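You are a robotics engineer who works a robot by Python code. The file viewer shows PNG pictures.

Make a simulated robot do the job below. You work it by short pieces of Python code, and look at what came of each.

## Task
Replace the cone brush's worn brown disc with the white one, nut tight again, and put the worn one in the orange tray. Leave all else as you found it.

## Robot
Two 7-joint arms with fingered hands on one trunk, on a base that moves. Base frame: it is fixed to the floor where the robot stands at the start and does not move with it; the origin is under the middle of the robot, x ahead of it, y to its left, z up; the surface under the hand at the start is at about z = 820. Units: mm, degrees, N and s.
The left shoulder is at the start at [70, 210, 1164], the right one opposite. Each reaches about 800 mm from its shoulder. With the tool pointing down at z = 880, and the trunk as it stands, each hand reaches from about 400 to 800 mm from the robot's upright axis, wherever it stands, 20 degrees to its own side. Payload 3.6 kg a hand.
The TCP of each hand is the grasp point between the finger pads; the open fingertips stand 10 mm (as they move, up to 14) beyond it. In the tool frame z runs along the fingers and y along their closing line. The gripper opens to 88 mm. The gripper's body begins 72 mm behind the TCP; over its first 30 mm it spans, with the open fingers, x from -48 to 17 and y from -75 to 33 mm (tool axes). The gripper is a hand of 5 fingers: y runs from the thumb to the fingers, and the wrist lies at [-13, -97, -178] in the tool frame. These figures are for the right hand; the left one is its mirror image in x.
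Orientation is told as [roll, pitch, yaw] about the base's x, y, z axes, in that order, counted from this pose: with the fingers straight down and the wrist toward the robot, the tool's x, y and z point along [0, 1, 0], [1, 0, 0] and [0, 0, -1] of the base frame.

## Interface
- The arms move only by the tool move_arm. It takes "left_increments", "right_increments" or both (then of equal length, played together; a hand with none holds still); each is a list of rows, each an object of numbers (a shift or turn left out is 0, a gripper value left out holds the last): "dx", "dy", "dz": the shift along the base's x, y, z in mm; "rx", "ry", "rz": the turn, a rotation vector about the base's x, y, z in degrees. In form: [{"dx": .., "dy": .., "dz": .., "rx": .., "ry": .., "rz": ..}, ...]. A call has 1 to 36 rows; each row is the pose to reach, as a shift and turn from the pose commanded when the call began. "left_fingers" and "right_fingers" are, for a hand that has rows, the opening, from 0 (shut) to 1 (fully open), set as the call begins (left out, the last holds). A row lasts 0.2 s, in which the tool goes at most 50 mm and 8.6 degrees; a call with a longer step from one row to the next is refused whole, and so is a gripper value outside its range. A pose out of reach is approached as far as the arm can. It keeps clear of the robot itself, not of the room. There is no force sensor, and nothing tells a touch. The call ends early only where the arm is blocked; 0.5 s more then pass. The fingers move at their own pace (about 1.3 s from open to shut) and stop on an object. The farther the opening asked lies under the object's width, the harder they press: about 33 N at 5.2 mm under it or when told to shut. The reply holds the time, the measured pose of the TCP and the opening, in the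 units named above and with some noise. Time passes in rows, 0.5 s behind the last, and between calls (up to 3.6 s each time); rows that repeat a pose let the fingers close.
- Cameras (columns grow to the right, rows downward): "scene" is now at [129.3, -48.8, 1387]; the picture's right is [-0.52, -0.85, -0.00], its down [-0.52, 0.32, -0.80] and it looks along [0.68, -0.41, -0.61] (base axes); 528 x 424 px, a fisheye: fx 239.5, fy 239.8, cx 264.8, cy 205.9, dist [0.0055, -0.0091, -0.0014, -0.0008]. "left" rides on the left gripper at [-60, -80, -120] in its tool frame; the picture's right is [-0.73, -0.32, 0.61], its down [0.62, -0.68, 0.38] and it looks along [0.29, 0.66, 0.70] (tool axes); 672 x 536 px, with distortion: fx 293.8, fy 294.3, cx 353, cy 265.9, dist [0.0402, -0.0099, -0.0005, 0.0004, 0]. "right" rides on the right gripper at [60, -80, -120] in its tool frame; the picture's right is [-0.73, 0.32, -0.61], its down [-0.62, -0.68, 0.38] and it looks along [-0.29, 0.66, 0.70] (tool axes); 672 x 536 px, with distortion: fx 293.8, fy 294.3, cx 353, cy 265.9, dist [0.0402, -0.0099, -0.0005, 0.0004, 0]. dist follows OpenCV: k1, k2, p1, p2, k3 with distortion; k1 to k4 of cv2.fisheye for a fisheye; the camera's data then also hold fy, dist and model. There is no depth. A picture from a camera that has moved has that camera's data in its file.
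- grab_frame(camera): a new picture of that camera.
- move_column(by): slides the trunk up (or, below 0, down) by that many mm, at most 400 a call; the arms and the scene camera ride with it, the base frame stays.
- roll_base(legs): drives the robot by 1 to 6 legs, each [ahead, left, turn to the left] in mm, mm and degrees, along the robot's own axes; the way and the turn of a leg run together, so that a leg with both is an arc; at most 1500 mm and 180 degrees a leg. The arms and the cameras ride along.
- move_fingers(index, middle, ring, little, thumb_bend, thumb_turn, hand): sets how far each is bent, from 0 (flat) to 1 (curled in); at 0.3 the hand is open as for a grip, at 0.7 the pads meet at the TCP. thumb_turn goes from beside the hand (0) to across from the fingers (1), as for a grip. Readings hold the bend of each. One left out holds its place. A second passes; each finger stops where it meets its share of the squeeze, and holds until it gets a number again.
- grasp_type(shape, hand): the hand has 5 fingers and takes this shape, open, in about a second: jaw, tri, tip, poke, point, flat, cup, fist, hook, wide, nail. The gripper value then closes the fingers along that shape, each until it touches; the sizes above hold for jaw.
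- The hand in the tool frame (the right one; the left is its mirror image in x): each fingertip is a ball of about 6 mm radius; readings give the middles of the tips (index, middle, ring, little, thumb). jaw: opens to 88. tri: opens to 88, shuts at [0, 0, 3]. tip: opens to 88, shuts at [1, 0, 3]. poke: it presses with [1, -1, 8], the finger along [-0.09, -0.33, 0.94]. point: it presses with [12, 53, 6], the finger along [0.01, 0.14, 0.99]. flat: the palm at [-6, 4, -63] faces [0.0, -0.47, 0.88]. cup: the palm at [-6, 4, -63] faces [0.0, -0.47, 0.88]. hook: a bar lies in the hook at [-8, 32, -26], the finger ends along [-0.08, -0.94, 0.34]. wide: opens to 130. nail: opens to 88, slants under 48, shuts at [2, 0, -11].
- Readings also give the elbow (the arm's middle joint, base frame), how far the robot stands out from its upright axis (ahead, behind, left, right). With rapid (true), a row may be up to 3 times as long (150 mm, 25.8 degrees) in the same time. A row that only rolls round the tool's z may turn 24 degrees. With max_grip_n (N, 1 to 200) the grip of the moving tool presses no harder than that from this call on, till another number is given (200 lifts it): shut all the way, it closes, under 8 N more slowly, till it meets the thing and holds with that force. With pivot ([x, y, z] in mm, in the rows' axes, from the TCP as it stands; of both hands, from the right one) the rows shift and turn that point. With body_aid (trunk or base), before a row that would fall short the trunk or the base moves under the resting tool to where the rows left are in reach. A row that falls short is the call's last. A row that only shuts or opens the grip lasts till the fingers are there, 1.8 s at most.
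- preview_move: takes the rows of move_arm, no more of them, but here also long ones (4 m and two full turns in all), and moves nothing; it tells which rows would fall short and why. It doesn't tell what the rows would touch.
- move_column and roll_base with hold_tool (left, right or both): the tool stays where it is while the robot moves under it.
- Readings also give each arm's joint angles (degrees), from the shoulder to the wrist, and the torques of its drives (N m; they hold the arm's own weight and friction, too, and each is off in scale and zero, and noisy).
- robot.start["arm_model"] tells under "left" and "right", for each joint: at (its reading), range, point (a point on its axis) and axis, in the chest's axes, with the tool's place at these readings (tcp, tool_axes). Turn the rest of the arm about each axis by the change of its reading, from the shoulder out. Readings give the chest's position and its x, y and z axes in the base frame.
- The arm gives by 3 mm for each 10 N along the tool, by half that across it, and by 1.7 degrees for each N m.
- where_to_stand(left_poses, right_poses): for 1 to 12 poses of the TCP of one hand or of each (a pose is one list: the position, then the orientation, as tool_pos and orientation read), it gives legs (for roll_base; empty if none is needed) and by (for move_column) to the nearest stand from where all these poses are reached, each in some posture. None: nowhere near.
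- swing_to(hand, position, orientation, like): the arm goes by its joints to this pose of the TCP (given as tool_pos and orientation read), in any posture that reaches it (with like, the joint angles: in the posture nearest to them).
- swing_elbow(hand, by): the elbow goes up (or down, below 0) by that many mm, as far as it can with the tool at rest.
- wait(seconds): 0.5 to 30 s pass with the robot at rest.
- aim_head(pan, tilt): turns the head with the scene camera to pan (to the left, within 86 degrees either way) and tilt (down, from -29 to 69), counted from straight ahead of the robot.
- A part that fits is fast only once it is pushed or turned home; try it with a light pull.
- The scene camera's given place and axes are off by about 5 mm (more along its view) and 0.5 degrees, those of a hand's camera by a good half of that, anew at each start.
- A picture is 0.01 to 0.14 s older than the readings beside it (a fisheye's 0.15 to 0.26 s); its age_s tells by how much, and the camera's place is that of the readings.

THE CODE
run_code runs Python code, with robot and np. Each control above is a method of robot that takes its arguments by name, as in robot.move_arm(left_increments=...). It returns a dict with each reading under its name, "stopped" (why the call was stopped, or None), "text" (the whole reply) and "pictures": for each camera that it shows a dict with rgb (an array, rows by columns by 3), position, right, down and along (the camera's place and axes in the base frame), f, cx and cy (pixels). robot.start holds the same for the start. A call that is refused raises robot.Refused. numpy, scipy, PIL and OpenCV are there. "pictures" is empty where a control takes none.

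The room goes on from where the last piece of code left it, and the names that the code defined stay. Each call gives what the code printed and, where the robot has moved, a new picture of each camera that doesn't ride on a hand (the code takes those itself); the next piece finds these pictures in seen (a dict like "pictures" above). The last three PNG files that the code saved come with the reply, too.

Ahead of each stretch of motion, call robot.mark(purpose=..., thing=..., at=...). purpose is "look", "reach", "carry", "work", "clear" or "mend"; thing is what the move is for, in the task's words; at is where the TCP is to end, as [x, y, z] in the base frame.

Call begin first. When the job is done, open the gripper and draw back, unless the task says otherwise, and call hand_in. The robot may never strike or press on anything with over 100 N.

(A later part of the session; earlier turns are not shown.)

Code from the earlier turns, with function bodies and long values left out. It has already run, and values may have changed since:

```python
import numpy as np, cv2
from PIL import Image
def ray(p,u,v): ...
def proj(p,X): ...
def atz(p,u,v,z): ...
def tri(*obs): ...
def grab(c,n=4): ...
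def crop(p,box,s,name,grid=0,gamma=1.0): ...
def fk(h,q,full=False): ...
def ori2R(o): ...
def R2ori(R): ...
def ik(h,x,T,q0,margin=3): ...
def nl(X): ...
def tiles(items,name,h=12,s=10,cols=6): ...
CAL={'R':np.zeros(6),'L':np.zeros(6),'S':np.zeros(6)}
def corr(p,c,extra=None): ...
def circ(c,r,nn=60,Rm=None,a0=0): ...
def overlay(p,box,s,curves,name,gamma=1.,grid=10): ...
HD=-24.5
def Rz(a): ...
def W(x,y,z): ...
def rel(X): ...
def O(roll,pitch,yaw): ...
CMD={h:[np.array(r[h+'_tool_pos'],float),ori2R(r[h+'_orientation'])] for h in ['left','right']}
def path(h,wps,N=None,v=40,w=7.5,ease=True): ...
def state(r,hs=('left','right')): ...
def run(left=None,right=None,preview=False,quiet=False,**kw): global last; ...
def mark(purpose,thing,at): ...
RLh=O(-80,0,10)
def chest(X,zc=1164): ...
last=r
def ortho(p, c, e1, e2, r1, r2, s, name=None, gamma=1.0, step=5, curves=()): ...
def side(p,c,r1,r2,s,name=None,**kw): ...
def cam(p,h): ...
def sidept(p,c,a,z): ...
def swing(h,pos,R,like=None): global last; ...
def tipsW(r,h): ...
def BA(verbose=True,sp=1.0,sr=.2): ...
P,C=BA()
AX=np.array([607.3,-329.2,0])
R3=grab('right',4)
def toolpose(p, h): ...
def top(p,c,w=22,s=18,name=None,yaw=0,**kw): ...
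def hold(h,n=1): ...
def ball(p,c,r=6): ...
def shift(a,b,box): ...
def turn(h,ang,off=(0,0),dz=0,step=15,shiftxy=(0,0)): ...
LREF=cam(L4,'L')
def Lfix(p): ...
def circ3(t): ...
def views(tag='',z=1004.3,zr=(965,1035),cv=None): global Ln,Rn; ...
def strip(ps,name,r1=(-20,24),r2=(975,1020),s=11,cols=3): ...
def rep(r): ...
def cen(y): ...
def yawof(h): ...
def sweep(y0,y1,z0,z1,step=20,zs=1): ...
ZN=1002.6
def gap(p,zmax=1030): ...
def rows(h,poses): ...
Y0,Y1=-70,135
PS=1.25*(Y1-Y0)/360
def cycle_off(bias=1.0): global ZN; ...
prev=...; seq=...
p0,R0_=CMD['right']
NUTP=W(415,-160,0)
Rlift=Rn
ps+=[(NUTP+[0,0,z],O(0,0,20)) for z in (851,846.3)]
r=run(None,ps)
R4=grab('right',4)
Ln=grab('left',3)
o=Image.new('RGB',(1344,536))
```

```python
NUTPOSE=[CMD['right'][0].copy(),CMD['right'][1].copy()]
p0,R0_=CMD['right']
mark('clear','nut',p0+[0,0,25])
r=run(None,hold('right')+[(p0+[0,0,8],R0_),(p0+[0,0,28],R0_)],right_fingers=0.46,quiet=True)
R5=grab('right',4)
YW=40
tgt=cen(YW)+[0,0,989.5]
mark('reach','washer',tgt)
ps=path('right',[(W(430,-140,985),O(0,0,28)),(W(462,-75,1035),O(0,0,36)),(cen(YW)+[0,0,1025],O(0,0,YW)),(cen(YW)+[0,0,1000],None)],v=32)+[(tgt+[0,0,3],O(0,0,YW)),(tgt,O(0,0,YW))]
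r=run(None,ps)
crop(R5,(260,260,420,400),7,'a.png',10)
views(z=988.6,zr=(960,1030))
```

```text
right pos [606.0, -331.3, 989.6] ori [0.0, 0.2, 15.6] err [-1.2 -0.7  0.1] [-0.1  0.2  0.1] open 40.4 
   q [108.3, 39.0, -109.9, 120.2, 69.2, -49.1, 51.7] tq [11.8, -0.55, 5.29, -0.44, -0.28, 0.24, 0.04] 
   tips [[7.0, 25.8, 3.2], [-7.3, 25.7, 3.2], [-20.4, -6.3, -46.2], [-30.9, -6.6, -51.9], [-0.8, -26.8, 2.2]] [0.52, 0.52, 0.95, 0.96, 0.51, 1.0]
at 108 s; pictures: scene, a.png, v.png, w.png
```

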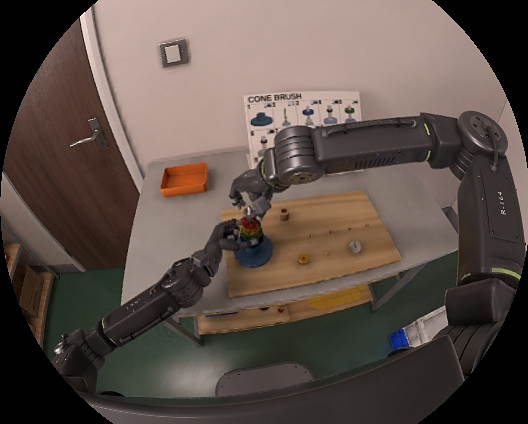

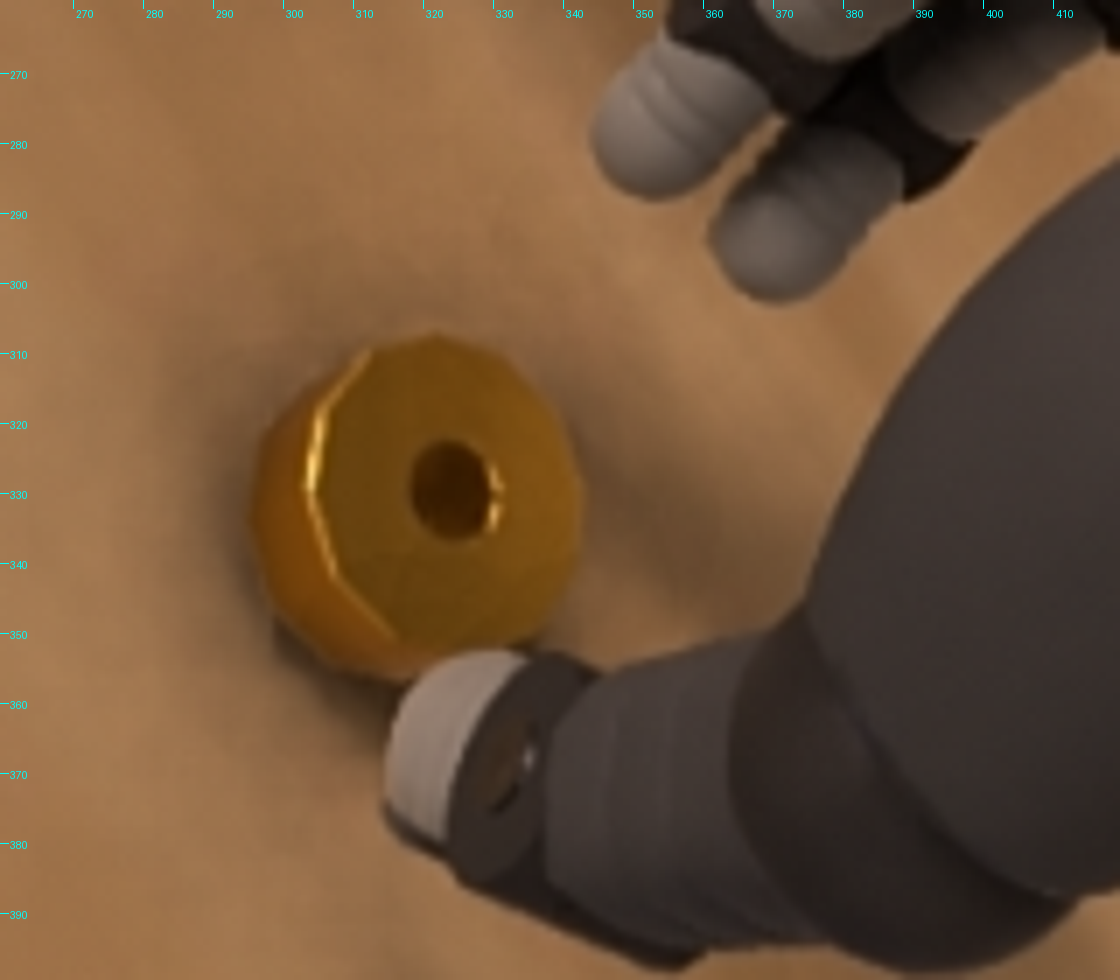

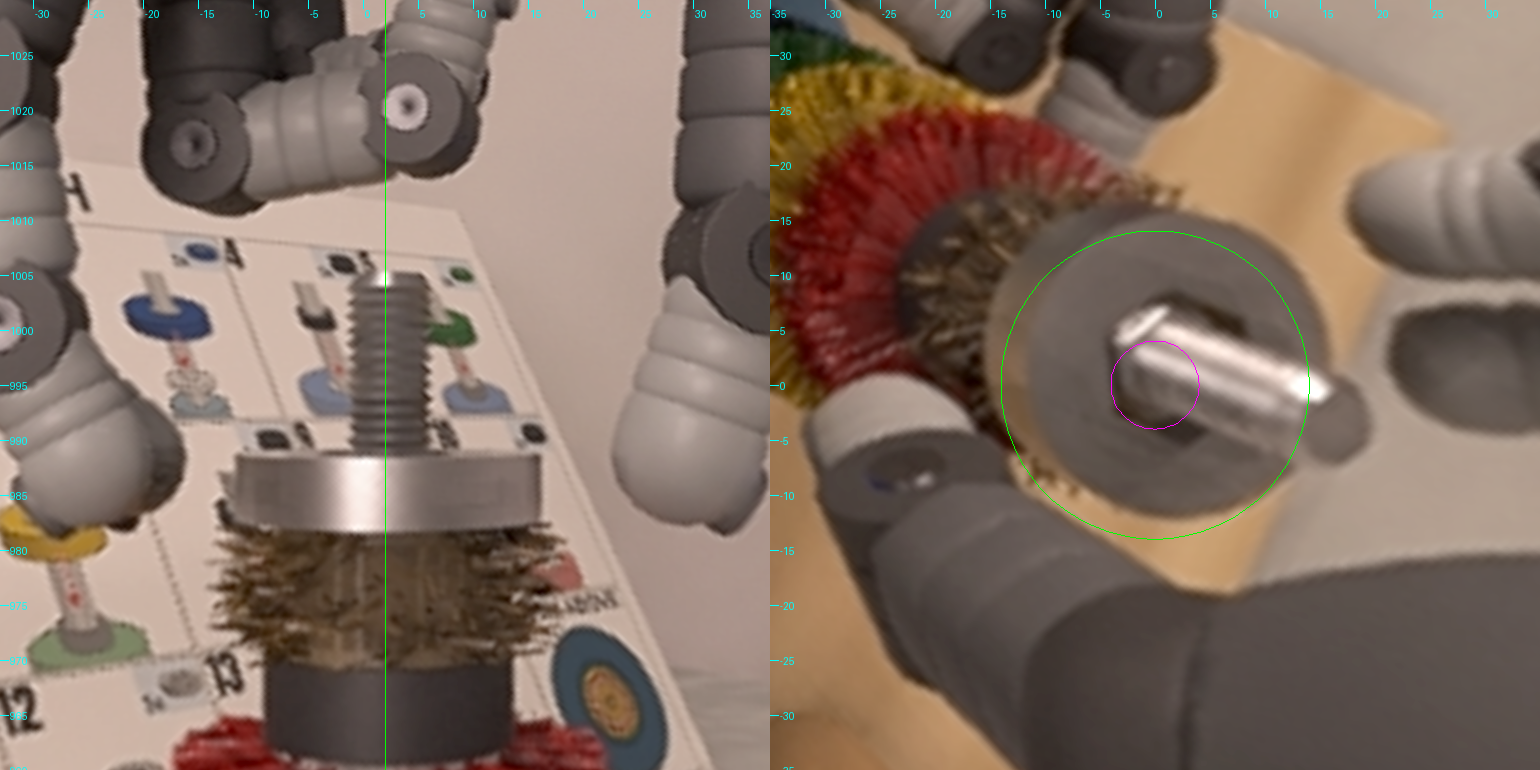

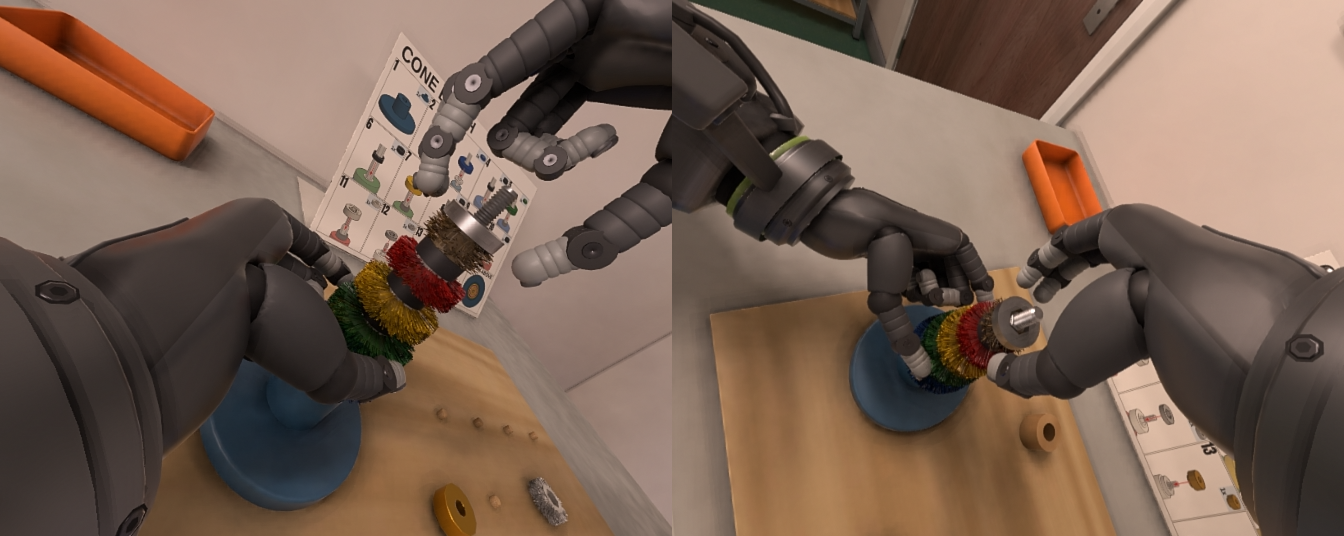

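```python
def mkcam(p,pos,A):
    U,_,Vt=np.linalg.svd(np.array(A).T);A=U@Vt
    q=dict(p);q['position']=np.array(pos,float);q['right'],q['down'],q['along']=A.T;return q
RT0=mkcam(R3,[60.8,-79.6,-119.5],[[-0.725,0.3235,-0.6083],[-0.625,-0.6802,0.383],[-0.29,0.658,0.695]])
def Rtool(p):
    q=corr(RT0,CAL['R']);q['rgb']=p['rgb'];return q
def Rworld(p,pos,T):
    q=Rtool(p);q['position']=pos+T@q['position']
    for k in ['right','down','along']: q[k]=T@q[k]
    return q
print('held nut in tool',atz(Rtool(R4),351.7,322.2,-2.9),' after lift 28',atz(Rtool(R5),323.6,329.5,25.1))
def ttop(p,z,c=(0,0),w=22,s=18,name=None,curves=(),**kw):
    # seen from above: tool y up, tool x to the left
    return ortho(Rtool(p),np.array([c[0],c[1],z]),np.array([-1.,0,0]),np.array([0,1.,0]),(-w,w),(-w,w),s,name,curves=curves,**kw)
a=ttop(R4,-2.9,curves=[circ([0,0,-2.9],14),circ([0,0,-2.9],4.3)],gamma=.8,s=16)
b=ttop(Rn,0.9,curves=[circ([0,0,0.9],14)],gamma=.8,s=16)
o=Image.new('RGB',(a.width*2,a.height));o.paste(a,(0,0));o.paste(b,(a.width,0));o.save('a.png')
Rw0=Rn
q=Rworld(Rlift,np.array([607.4,-331.7,1027.8]),O(0,0,135))
top(q,[607.4,-330,988.6],w=20,s=22,name='b.png')
top(Rworld(Rn,*CMD['right']),[607.4,-330,988.6],w=20,s=22,name='c.png',gamma=.7)
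```

```text
held nut in tool [ 0.58866238 -0.23665172 -2.9       ]  after lift 28 [ 1.43825742  2.20584929 25.1       ]
at 108 s; pictures: a.png, b.png, c.png
```

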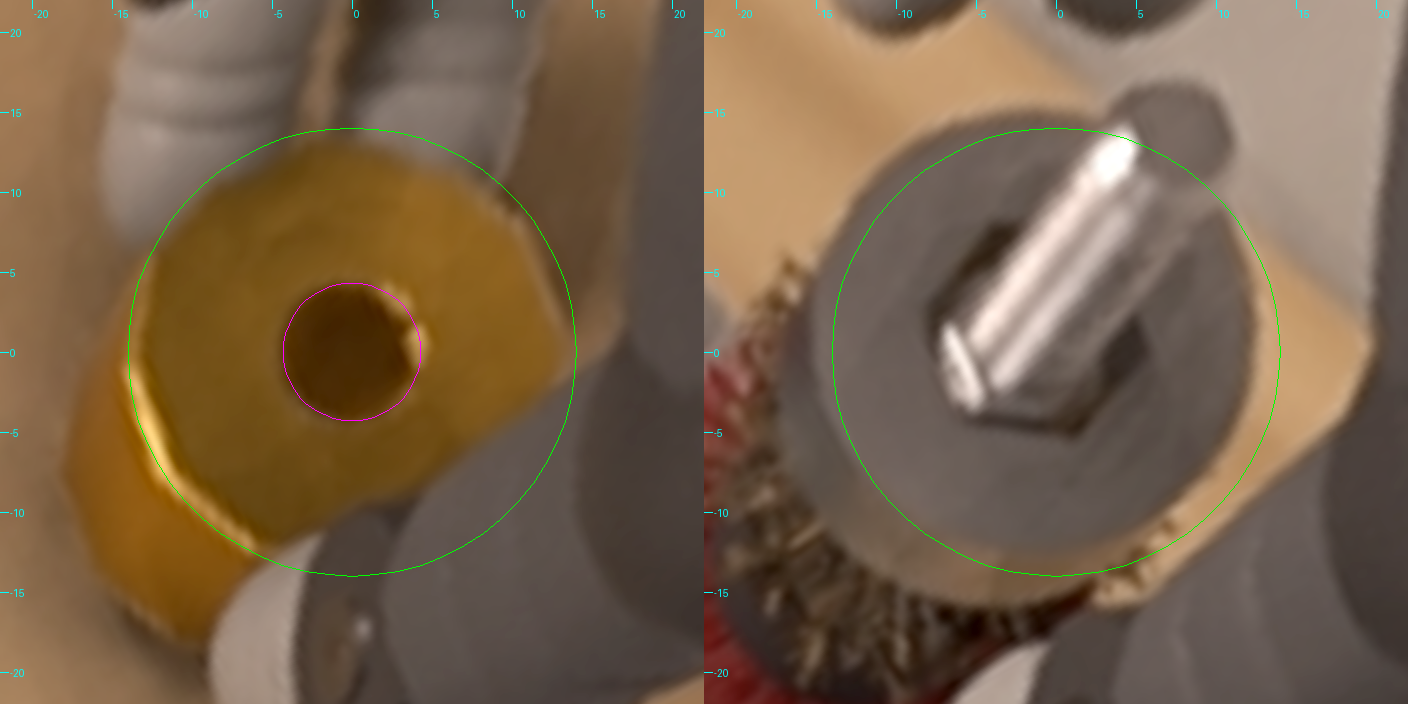

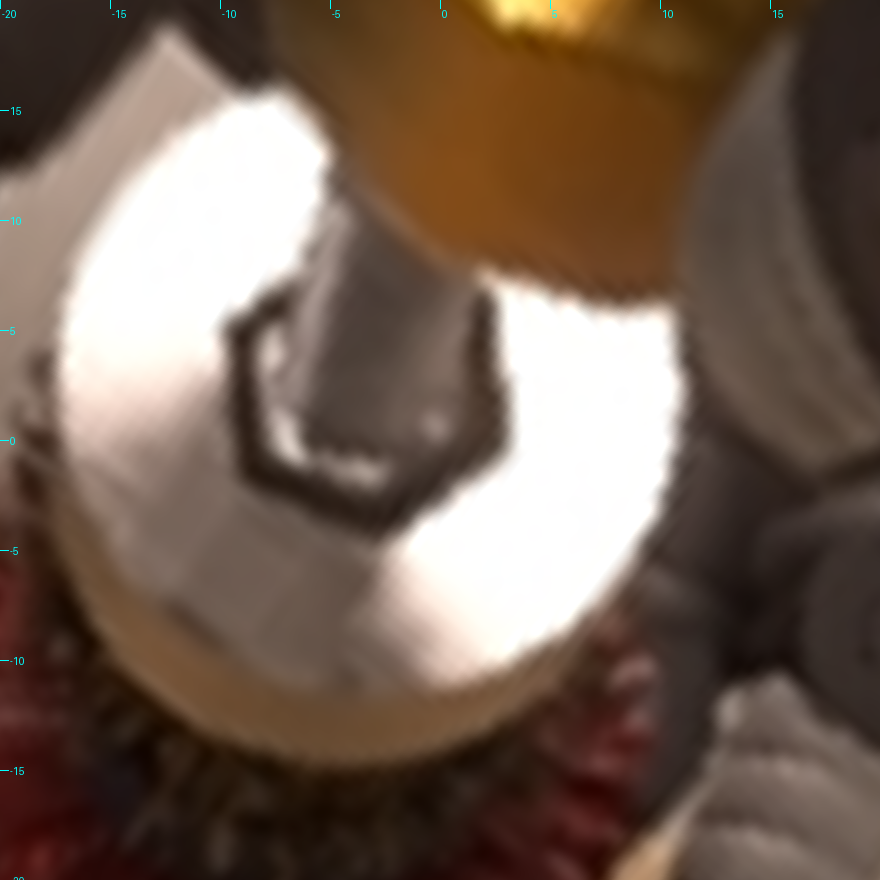

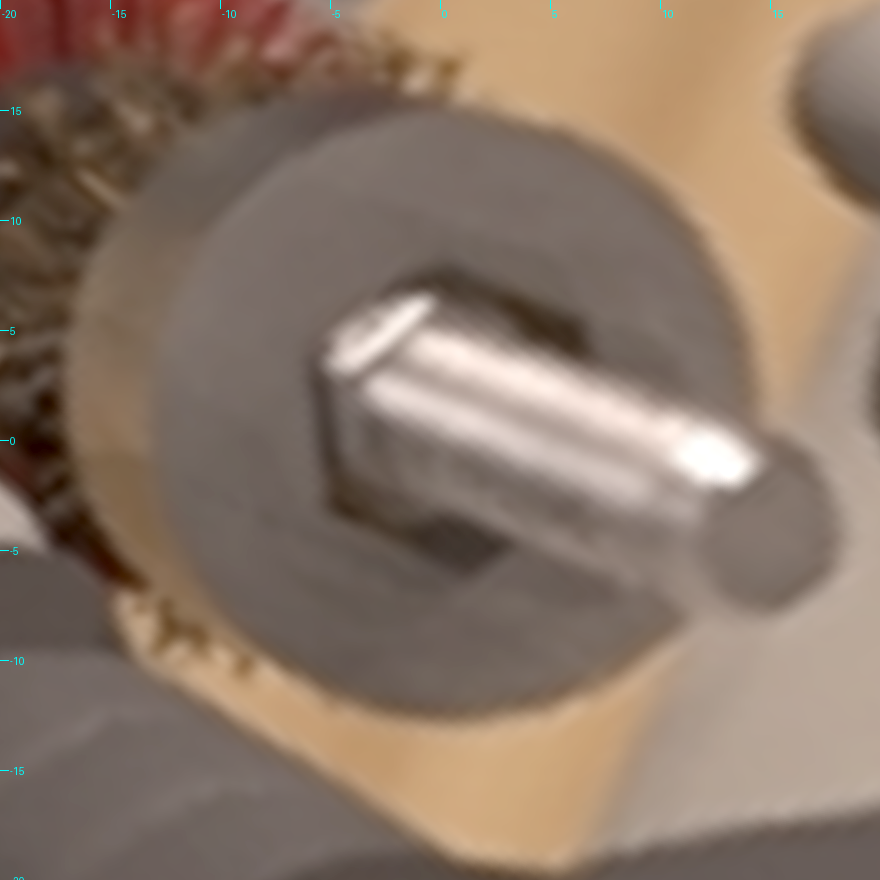

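```python
tgt=CMD['right'][0]+[0.25,1.3,-0.6]
mark('reach','washer',tgt)
r=run(None,[(tgt,O(0,0,YW))],quiet=True,right_fingers=0,max_grip_n=8);rep(r)
WPOSE=[CMD['right'][0].copy(),CMD['right'][1].copy()]
views(z=988.6,zr=(960,1030))
Rw1=Rn;Lw1=Ln
ttop(Rn,0.3,curves=[circ([0,0,0.3],14)],gamma=.8,s=16,name='a.png')
```

```text
108.3 [0.0, 0.1, 15.5] err [0.1 0.1 0.7] 28.0 [[7.4, 18.5, 3.2], [-7.4, 17.9, 2.8], [-0.2, -21.9, 3.4]] (array([ 0.8, -1.2]), 20.8) [-0.19, 0.17, -0.01] [-0.18, 0.89, 0.25]
at 108 s; pictures: scene, v.png, w.png, a.png
```

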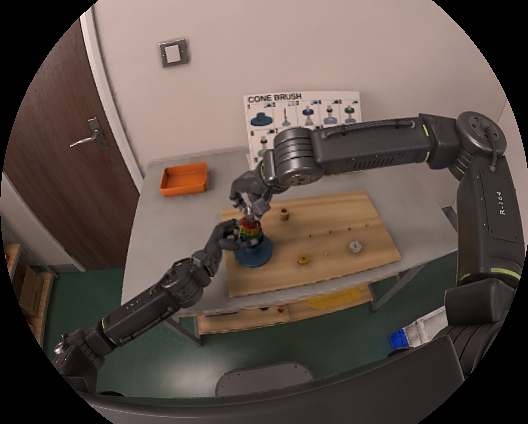

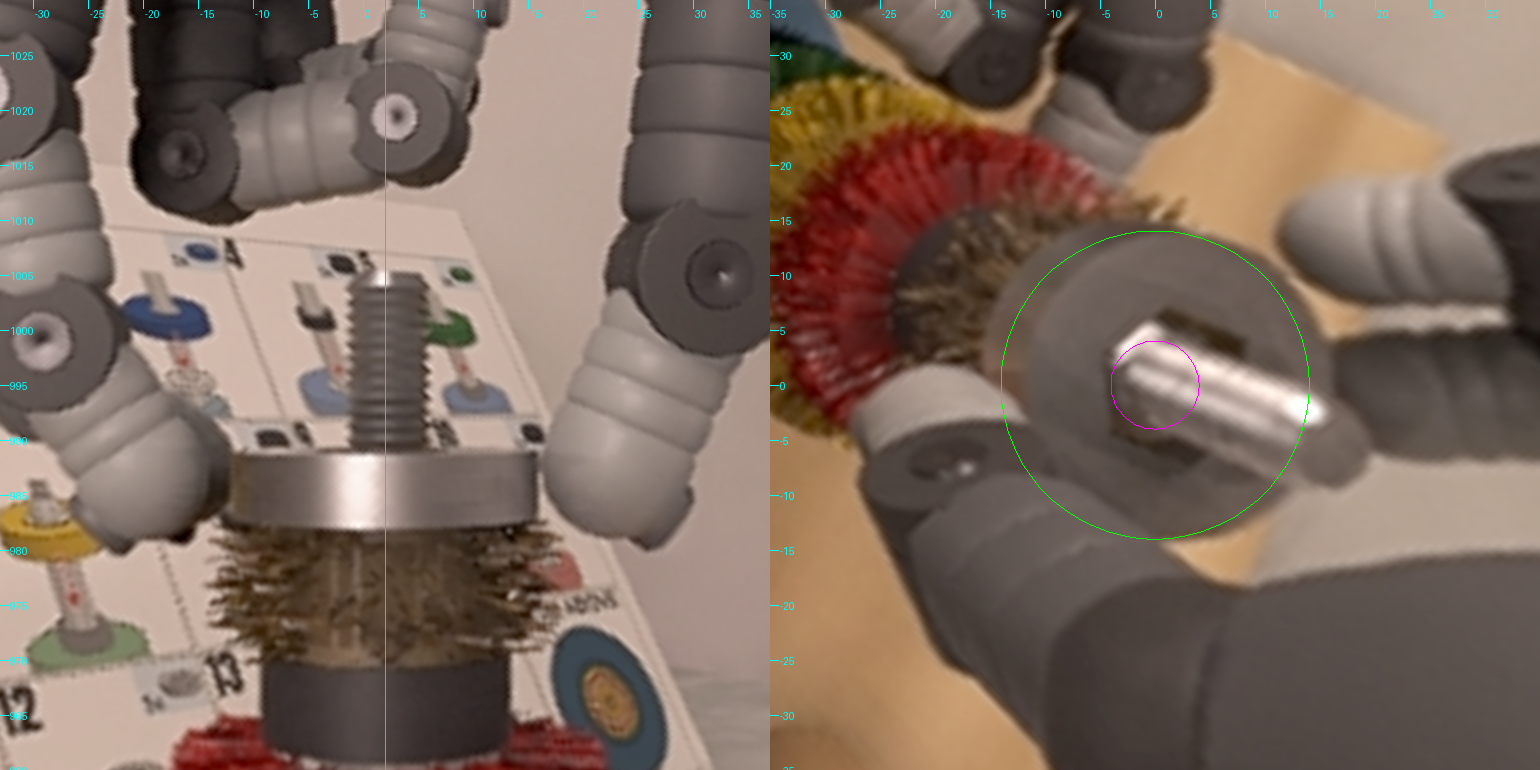

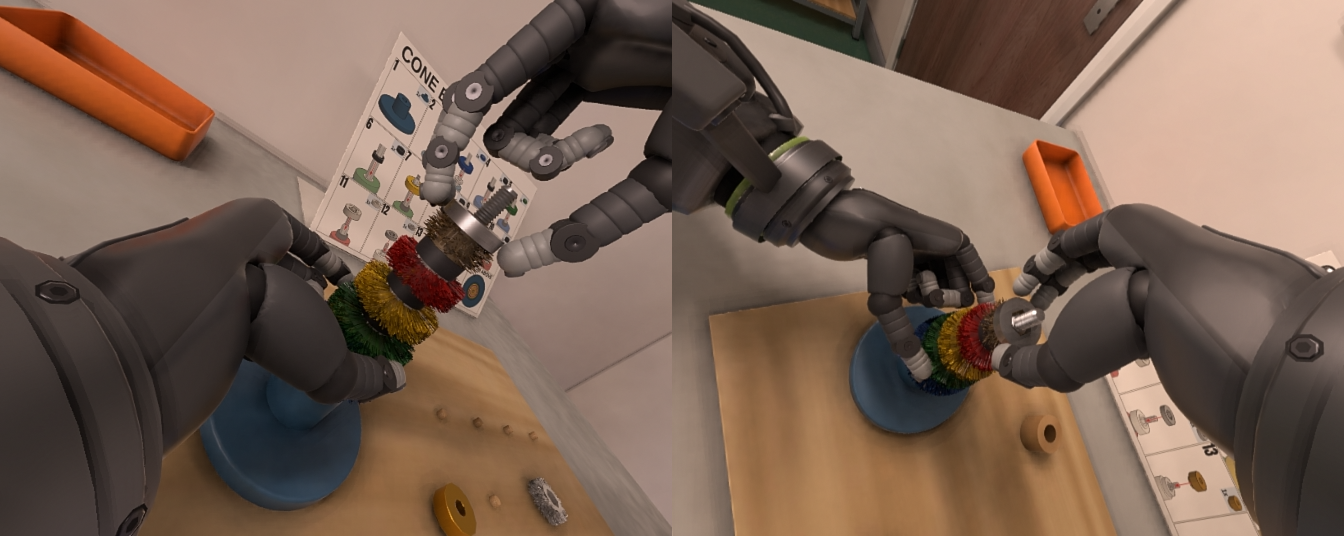

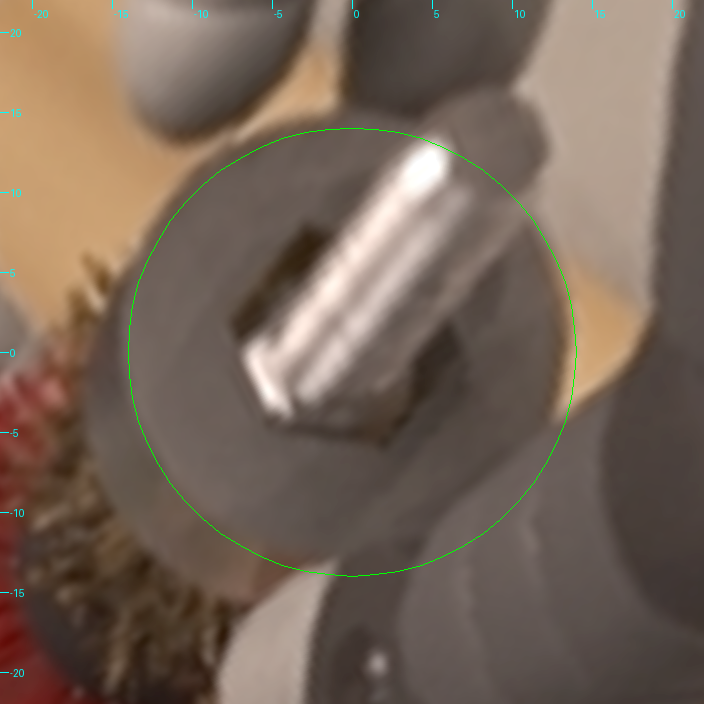

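```python
p0,R0_=CMD['right']
HOLD=np.array([*P['holder'][:2],0])
mark('carry','washer (off the shaft)',p0+[0,0,30])
r=run(None,[(p0+[0,0,d],R0_) for d in (0.5,0.8,0.8,0.8,2.5,5,8)],quiet=True);rep(r)
views(z=996,zr=(960,1030))
```

```text
110.3 [0.0, 0.1, 15.5] err [-0.5  0.2 -1.4] 21.2 [[6.3, 16.2, 3.9], [-7.2, 14.9, 1.8], [0.2, -17.8, 2.2]] (array([ 1.1, -0.4]), 17.4) [-0.2, 0.19, -0.01] [-0.15, 0.61, 0.12]
at 110 s; pictures: scene, v.png, w.png
```

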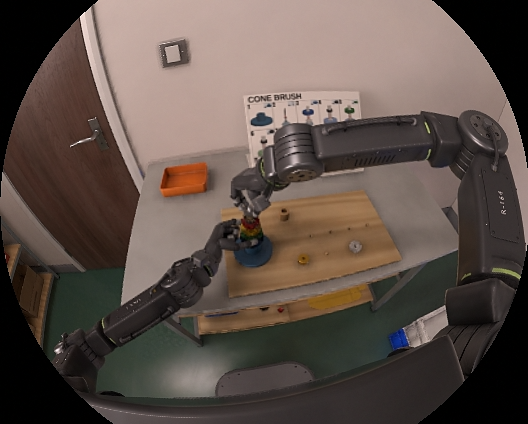

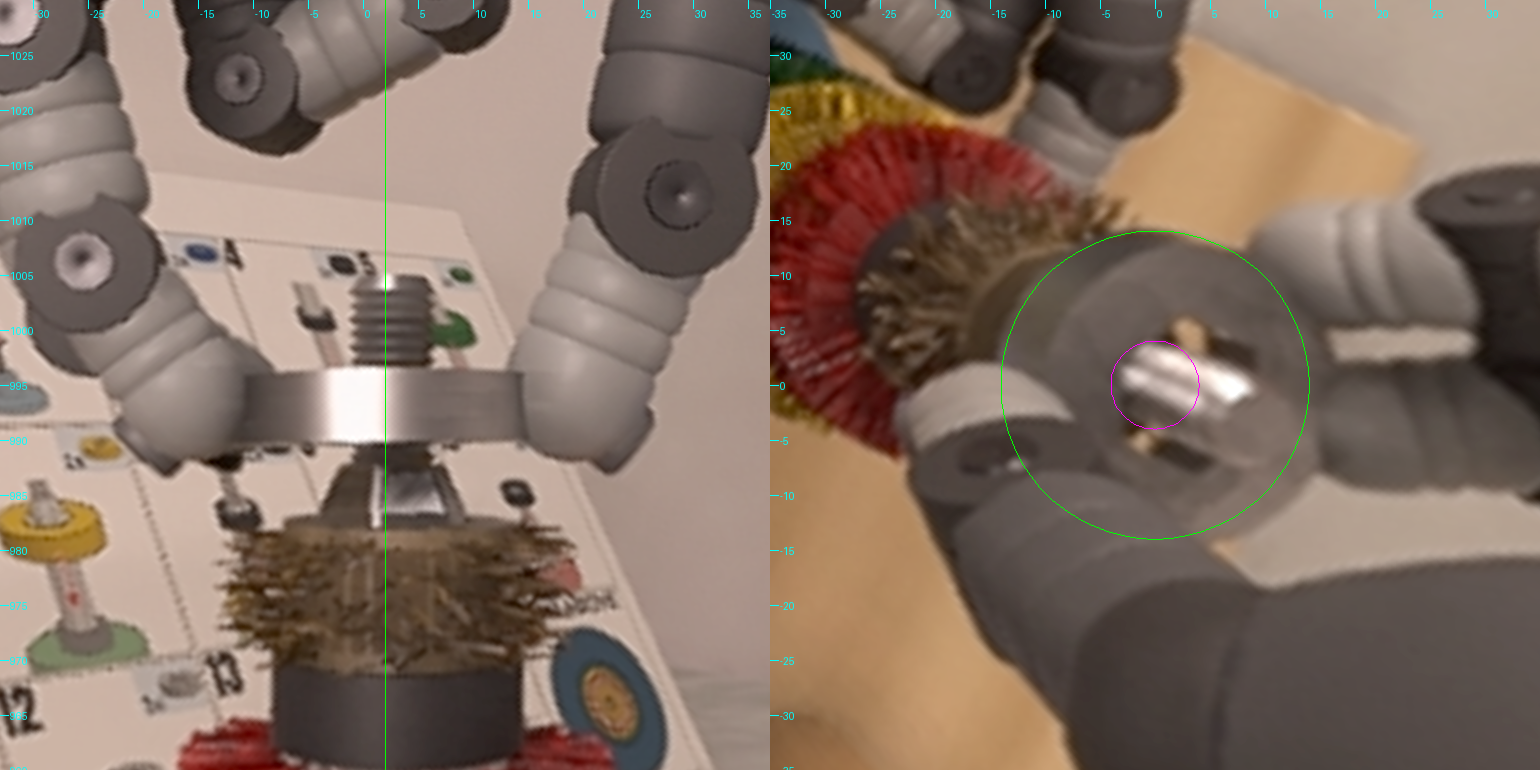

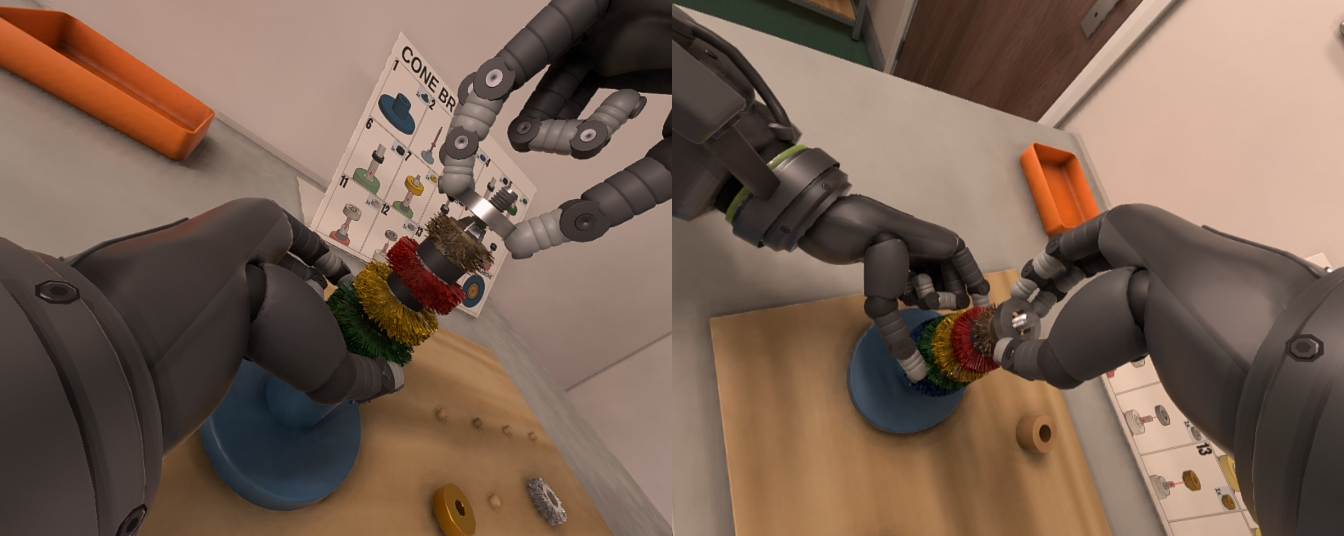

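```python
Rw2=Rn;Lw2=Ln
qr=cam(Rw2,'R')
a=top(C['L0'],[985,-290,850],w=115,s=3,yaw=HD-90,step=20);b=top(LREF,[985,-290,850],w=115,s=3,yaw=HD-90,step=20);c=top(qr,[985,-290,850],w=115,s=3,yaw=HD-90,step=20);d=top(C['R0'],[985,-290,850],w=115,s=3,yaw=HD-90,step=20)
o=Image.new('RGB',(1380,1380))
for i,im in enumerate([a,b,c,d]): o.paste(im,((i%2)*690,(i//2)*690))
o.save('a.png');print(rel([985,-290,850]))
h=P['holder']
top(qr,h,w=25,s=14,curves=[circ(h,13)],name='b.png')
ql=np.array(last['left_joint angles'])
for roll in (-35,-45):
  for yaw in (0,10,25):
    q,e=ik('left',chest(AX+[0,0,979]),ori2R([roll,0,yaw]),ql,3);print('disc',roll,yaw,q.round(),round(e,1))
  for yaw in (25,40,55):
    q2,e=ik('left',np.array([790,155,836-1162]),ori2R([roll,0,yaw]),q,3);print('tray',roll,yaw,q2.round(),round(e,1))
```

```text
[799.45117659 152.23395236 850.        ]
disc -35 0 [ 64.  32. -72. 122.  37. -70.  98.] 0.0
disc -35 10 [ 68.  30. -77. 124.  32. -78. 113.] 0.0
disc -35 25 [  99.   22. -108.  124.   38.  -78.  151.] 0.0
tray -35 25 [ 72.   6. -87.  11.  95. -22.  36.] 13.7
tray -35 40 [ 72.   2. -93.  11.  67. -24.  78.] 5.4
tray -35 55 [  72.   -1. -100.   11.   51.  -34.  109.] 7.3
disc -45 0 [ 62.  37. -73. 123.  34. -58. 104.] 0.0
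disc -45 10 [ 57.  33. -69. 126.  24. -71. 112.] 0.0
disc -45 25 [  90.   27. -104.  127.   24.  -78.  154.] 0.0
tray -45 25 [ 69.   7. -82.  11. 116. -18.  17.] 12.5
tray -45 40 [ 70.   8. -92.  19.  60. -16.  90.] 0.1
tray -45 55 [  71.    6. -101.   23.   36.  -30.  132.] 0.0
at 110 s; pictures: a.png, b.png
```

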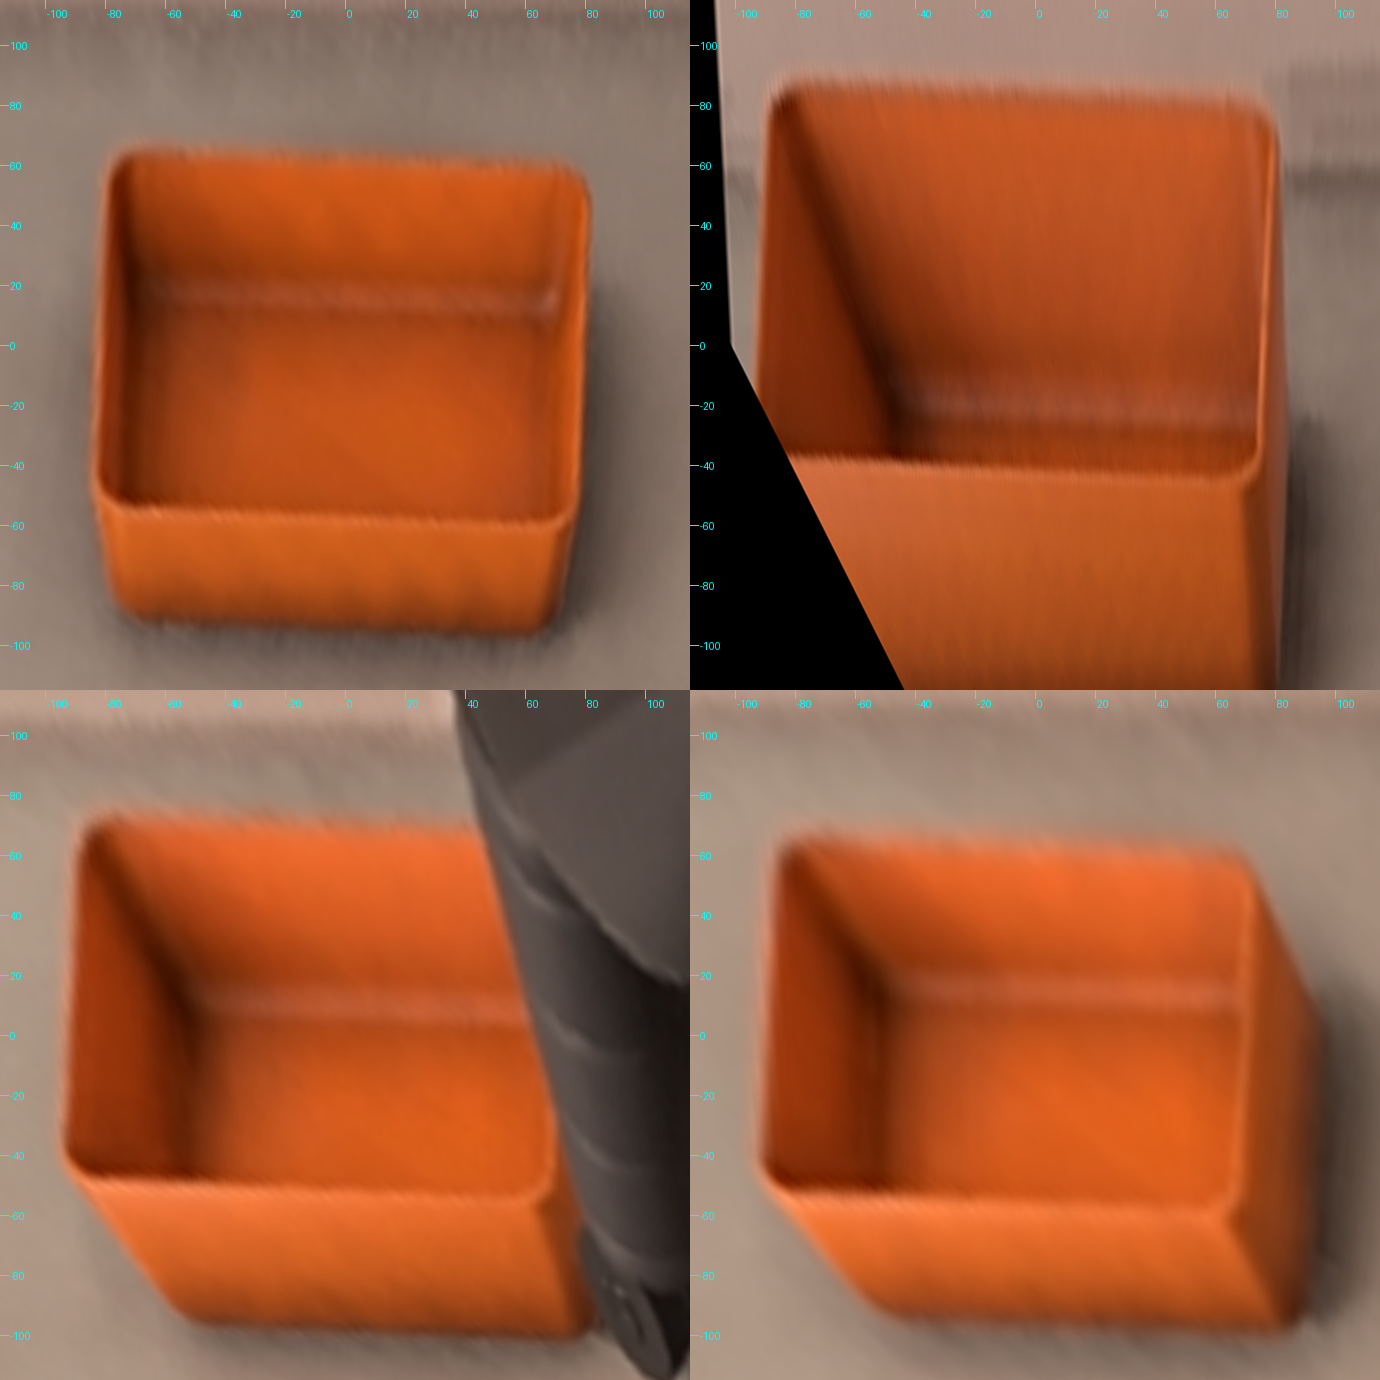

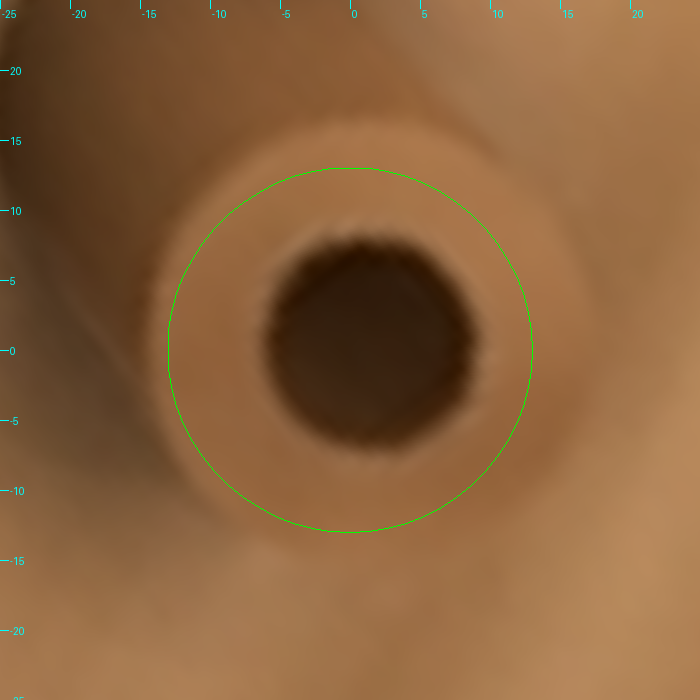

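```python
qrr=np.array(last['right_joint angles'])
for yaw in (-20,-10,0):
    q,e=ik('left',chest(AX+[0,0,979]),ori2R([-30,0,yaw]),ql,3);print('disc',yaw,q.round(),round(e,1))
for zc in (1162,1110,1080):
  for yaw in (30,45):
    q2,e=ik('left',np.array([785,150,835-zc]),ori2R([-30,0,yaw]),q,3);print('tray',zc,yaw,q2.round(),round(e,1))
    q2,e=ik('left',np.array([785,150,895-zc]),ori2R([-30,0,yaw]),q,3);print('   above',q2.round(),round(e,1))
  for yaw in (0,20,40,60):
    q2,e=ik('right',chest(P['white'],zc),ori2R([0,0,yaw]),qrr,3);print('white',zc,yaw,q2.round(),round(e,1))
RLd=O(-30,0,-10)
Ld=np.array([607.2,-330,976.3])-3*RLd[:,2]
pl0=CMD['left'][0]
lp=hold('left',1)+path('left',[(pl0-45*RLh[:,2],RLh),(pl0-70*RLh[:,2]+[0,0,50],O(-60,0,0)),(Ld-45*RLd[:,2]+[0,0,0]+Rz(HD)@[0,12,-8],RLd)],v=25,w=6.5)
p0,R0_=CMD['right']
HOLD=np.array([649.7,-463.6,0])
rp=[(p0+[0,0,d],R0_) for d in (5,13,24)]
sv=CMD['right'];CMD['right']=list(rp[-1])
rp+=path('right',[(W(515,-100,1020),R0_),(HOLD+[0,0,930],R0_),(HOLD+[0,0,880],R0_)],v=35)+[(HOLD+[0,0,z],R0_) for z in (874,870.7)]
CMD['right']=sv
print(len(lp),len(rp))
run(lp+[lp[-1]]*(len(rp)-len(lp)),rp,preview=True)
for (a,_),(b,_) in zip(lp,rp): print(rel(a).round(),rel(b).round())
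# the white disc's hex, from the pictures so far
w=P['white']
ims=[top(q_,w,w=22,s=14,curves=[circ(w,6.9,6,a0=35)]) for q_ in (C['R1'],cam(R4,'R'))]
o=Image.new('RGB',(1232,616));[o.paste(im,(616*i,0)) for i,im in enumerate(ims)];o.save('a.png')
```

```text
disc -20 [ 67.  33. -71. 115.  56. -61.  70.] 0.0
disc -10 [ 67.  32. -72. 119.  46. -67.  84.] 0.0
disc 0 [ 65.  30. -71. 121.  38. -76.  95.] 0.0
tray 1162 30 [ 68.   1. -35.  11.  29. -30.  49.] 9.0
   above [ 73.   9. -64.  26.  50. -39.  61.] 0.0
tray 1162 45 [ 69.  -2. -48.  11.  17. -35.  82.] 6.8
   above [ 73.   8. -70.  29.  36. -47.  89.] 0.0
white 1162 0 [  92.   82. -123.  128.   32.  -47.   72.] 0.0
white 1162 20 [  95.   85. -124.  123.   49.  -33.   38.] 0.0
white 1162 40 [  95.   84. -123.  116.   84.  -28.  -10.] 0.0
white 1162 60 [  87.   81. -113.  109.  112.  -37.  -51.] 0.0
tray 1110 30 [ 73.   8. -64.  23.  51. -38.  59.] 0.0
   above [ 76.  13. -64.  35.  49. -47.  64.] 0.0
tray 1110 45 [ 73.   7. -71.  27.  36. -45.  89.] 0.0
   above [ 77.  11. -69.  37.  37. -54.  89.] 0.0
white 1110 0 [  99.   87. -119.  132.   43.  -53.   63.] 0.0
white 1110 20 [ 100.   89. -119.  127.   61.  -41.   29.] 0.0
white 1110 40 [ 100.   88. -118.  120.   88.  -38.  -11.] 0.0
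white 1110 60 [  97.   85. -113.  112.  111.  -45.  -46.] 0.0
tray 1080 30 [ 74.  11. -65.  31.  49. -43.  63.] 0.0
   above [ 78.  14. -64.  37.  49. -51.  65.] 0.0
tray 1080 45 [ 75.   9. -70.  33.  36. -50.  89.] 0.0
   above [ 79.  12. -68.  39.  38. -58.  88.] 0.0
white 1080 0 [ 103.   88. -116.  134.   50.  -57.   58.] 0.0
white 1080 20 [ 103.   91. -115.  129.   67.  -46.   26.] 0.0
white 1080 40 [ 103.   90. -115.  122.   91.  -44.  -11.] 0.0
white 1080 60 [ 101.   86. -112.  114.  111.  -50.  -43.] 0.0
14 14
every row is in reach
left fingertips at the last pose, as now bent (base frame): [[647.0, -315.0, 1006.0], [643.0, -273.0, 1048.0], [649.0, -260.0, 1046.0], [655.0, -251.0, 1044.0], [603.0, -283.0, 1006.0]]
right fingertips at the last pose, as now bent (base frame): [[663.0, -452.0, 868.0], [666.0, -467.0, 868.0], [650.0, -485.0, 925.0], [653.0, -495.0, 930.0], [632.0, -468.0, 869.0]]
[471. -36. 917.] [ 472.  -40. 1002.]
[469. -23. 918.] [ 472.  -40. 1010.]
[465.  -1. 922.] [ 472.  -40. 1021.]
[463.  12. 928.] [ 482.  -55. 1021.]
[461.  21. 942.] [ 501.  -82. 1021.]
[460.  27. 959.] [ 517. -102. 1020.]
[460.  31. 974.] [ 535. -120. 1006.]
[460.  32. 983.] [ 553. -135.  977.]
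[461.  29. 991.] [ 565. -144.  945.]
[463.  25. 998.] [ 566. -145.  915.]
[ 466.   18. 1004.] [ 566. -145.  891.]
[ 470.    8. 1008.] [ 566. -145.  880.]
[ 474.   -1. 1010.] [ 566. -145.  874.]
[ 476.   -5. 1010.] [ 566. -145.  871.]
at 110 s; pictures: scene, a.png
```

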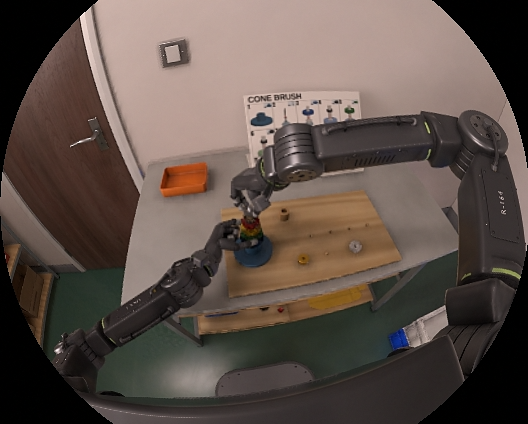

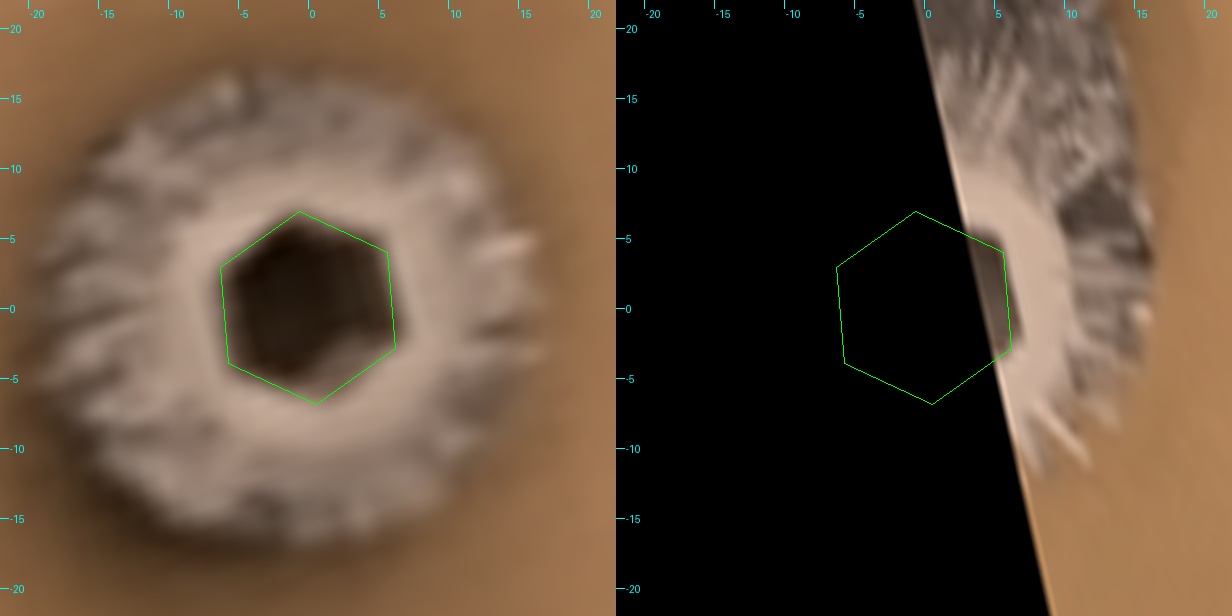

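```python
mark('carry','washer (to the wooden post); left hand to the worn disc',HOLD+[0,0,870.7])
r=run(lp,rp,left_fingers=0.78)
R6=grab('right',4);L6=grab('left',4)
o=Image.new('RGB',(1344,536));o.paste(Image.fromarray(L6['rgb']),(0,0));o.paste(Image.fromarray(R6['rgb']),(672,0));o.save('w.png')
ttop(R6,0.5,w=28,curves=[circ([0,0,0.5],14),circ([0,0,7],16)],gamma=.8,s=14,name='a.png')
c=np.array([607.3,-330,982])
top(cam(L6,'L'),c,w=30,s=14,curves=[circ(c,9.5),circ(c+[0,0,23.4],3.2),circ(c,6.9,6,a0=35)],gamma=.7,name='b.png')
```

```text
left pos [625.5, -299.2, 1009.6] ori [-29.8, 0.1, -34.4] err [-0.3  0.1 -0.3] [ 0.2 -0.   0.1] open 70.2 
   q [97.7, 41.4, -99.4, 121.9, 57.9, -49.0, 95.1] tq [8.23, -0.72, 3.53, -0.45, -0.3, 0.66, 0.25] 
   tips [[0.4, 39.5, 4.0], [8.0, -3.2, -40.0], [21.9, -6.1, -45.8], [30.8, -6.8, -52.0], [0.4, -40.9, 2.8]] [0.38, 0.93, 0.95, 0.97, 0.38, 1.0]
right pos [649.2, -464.5, 870.7] ori [0.0, 0.2, 15.5] err [-0.5 -0.9  0. ] [-0.1  0.2  0. ] open 17.6 
   q [93.3, 44.4, -115.2, 96.2, 76.5, -31.1, 20.6] tq [13.61, -0.23, 5.6, 0.14, 0.0, 0.33, 0.01] 
   tips [[8.6, 14.3, 2.9], [-8.6, 13.9, 2.8], [-20.9, -4.0, -56.0], [-31.7, -4.2, -60.2], [0.8, -16.0, 2.1]] [0.62, 0.63, 1.0, 1.0, 0.61, 1.0]
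at 114 s; pictures: scene, w.png, a.png, b.png
```

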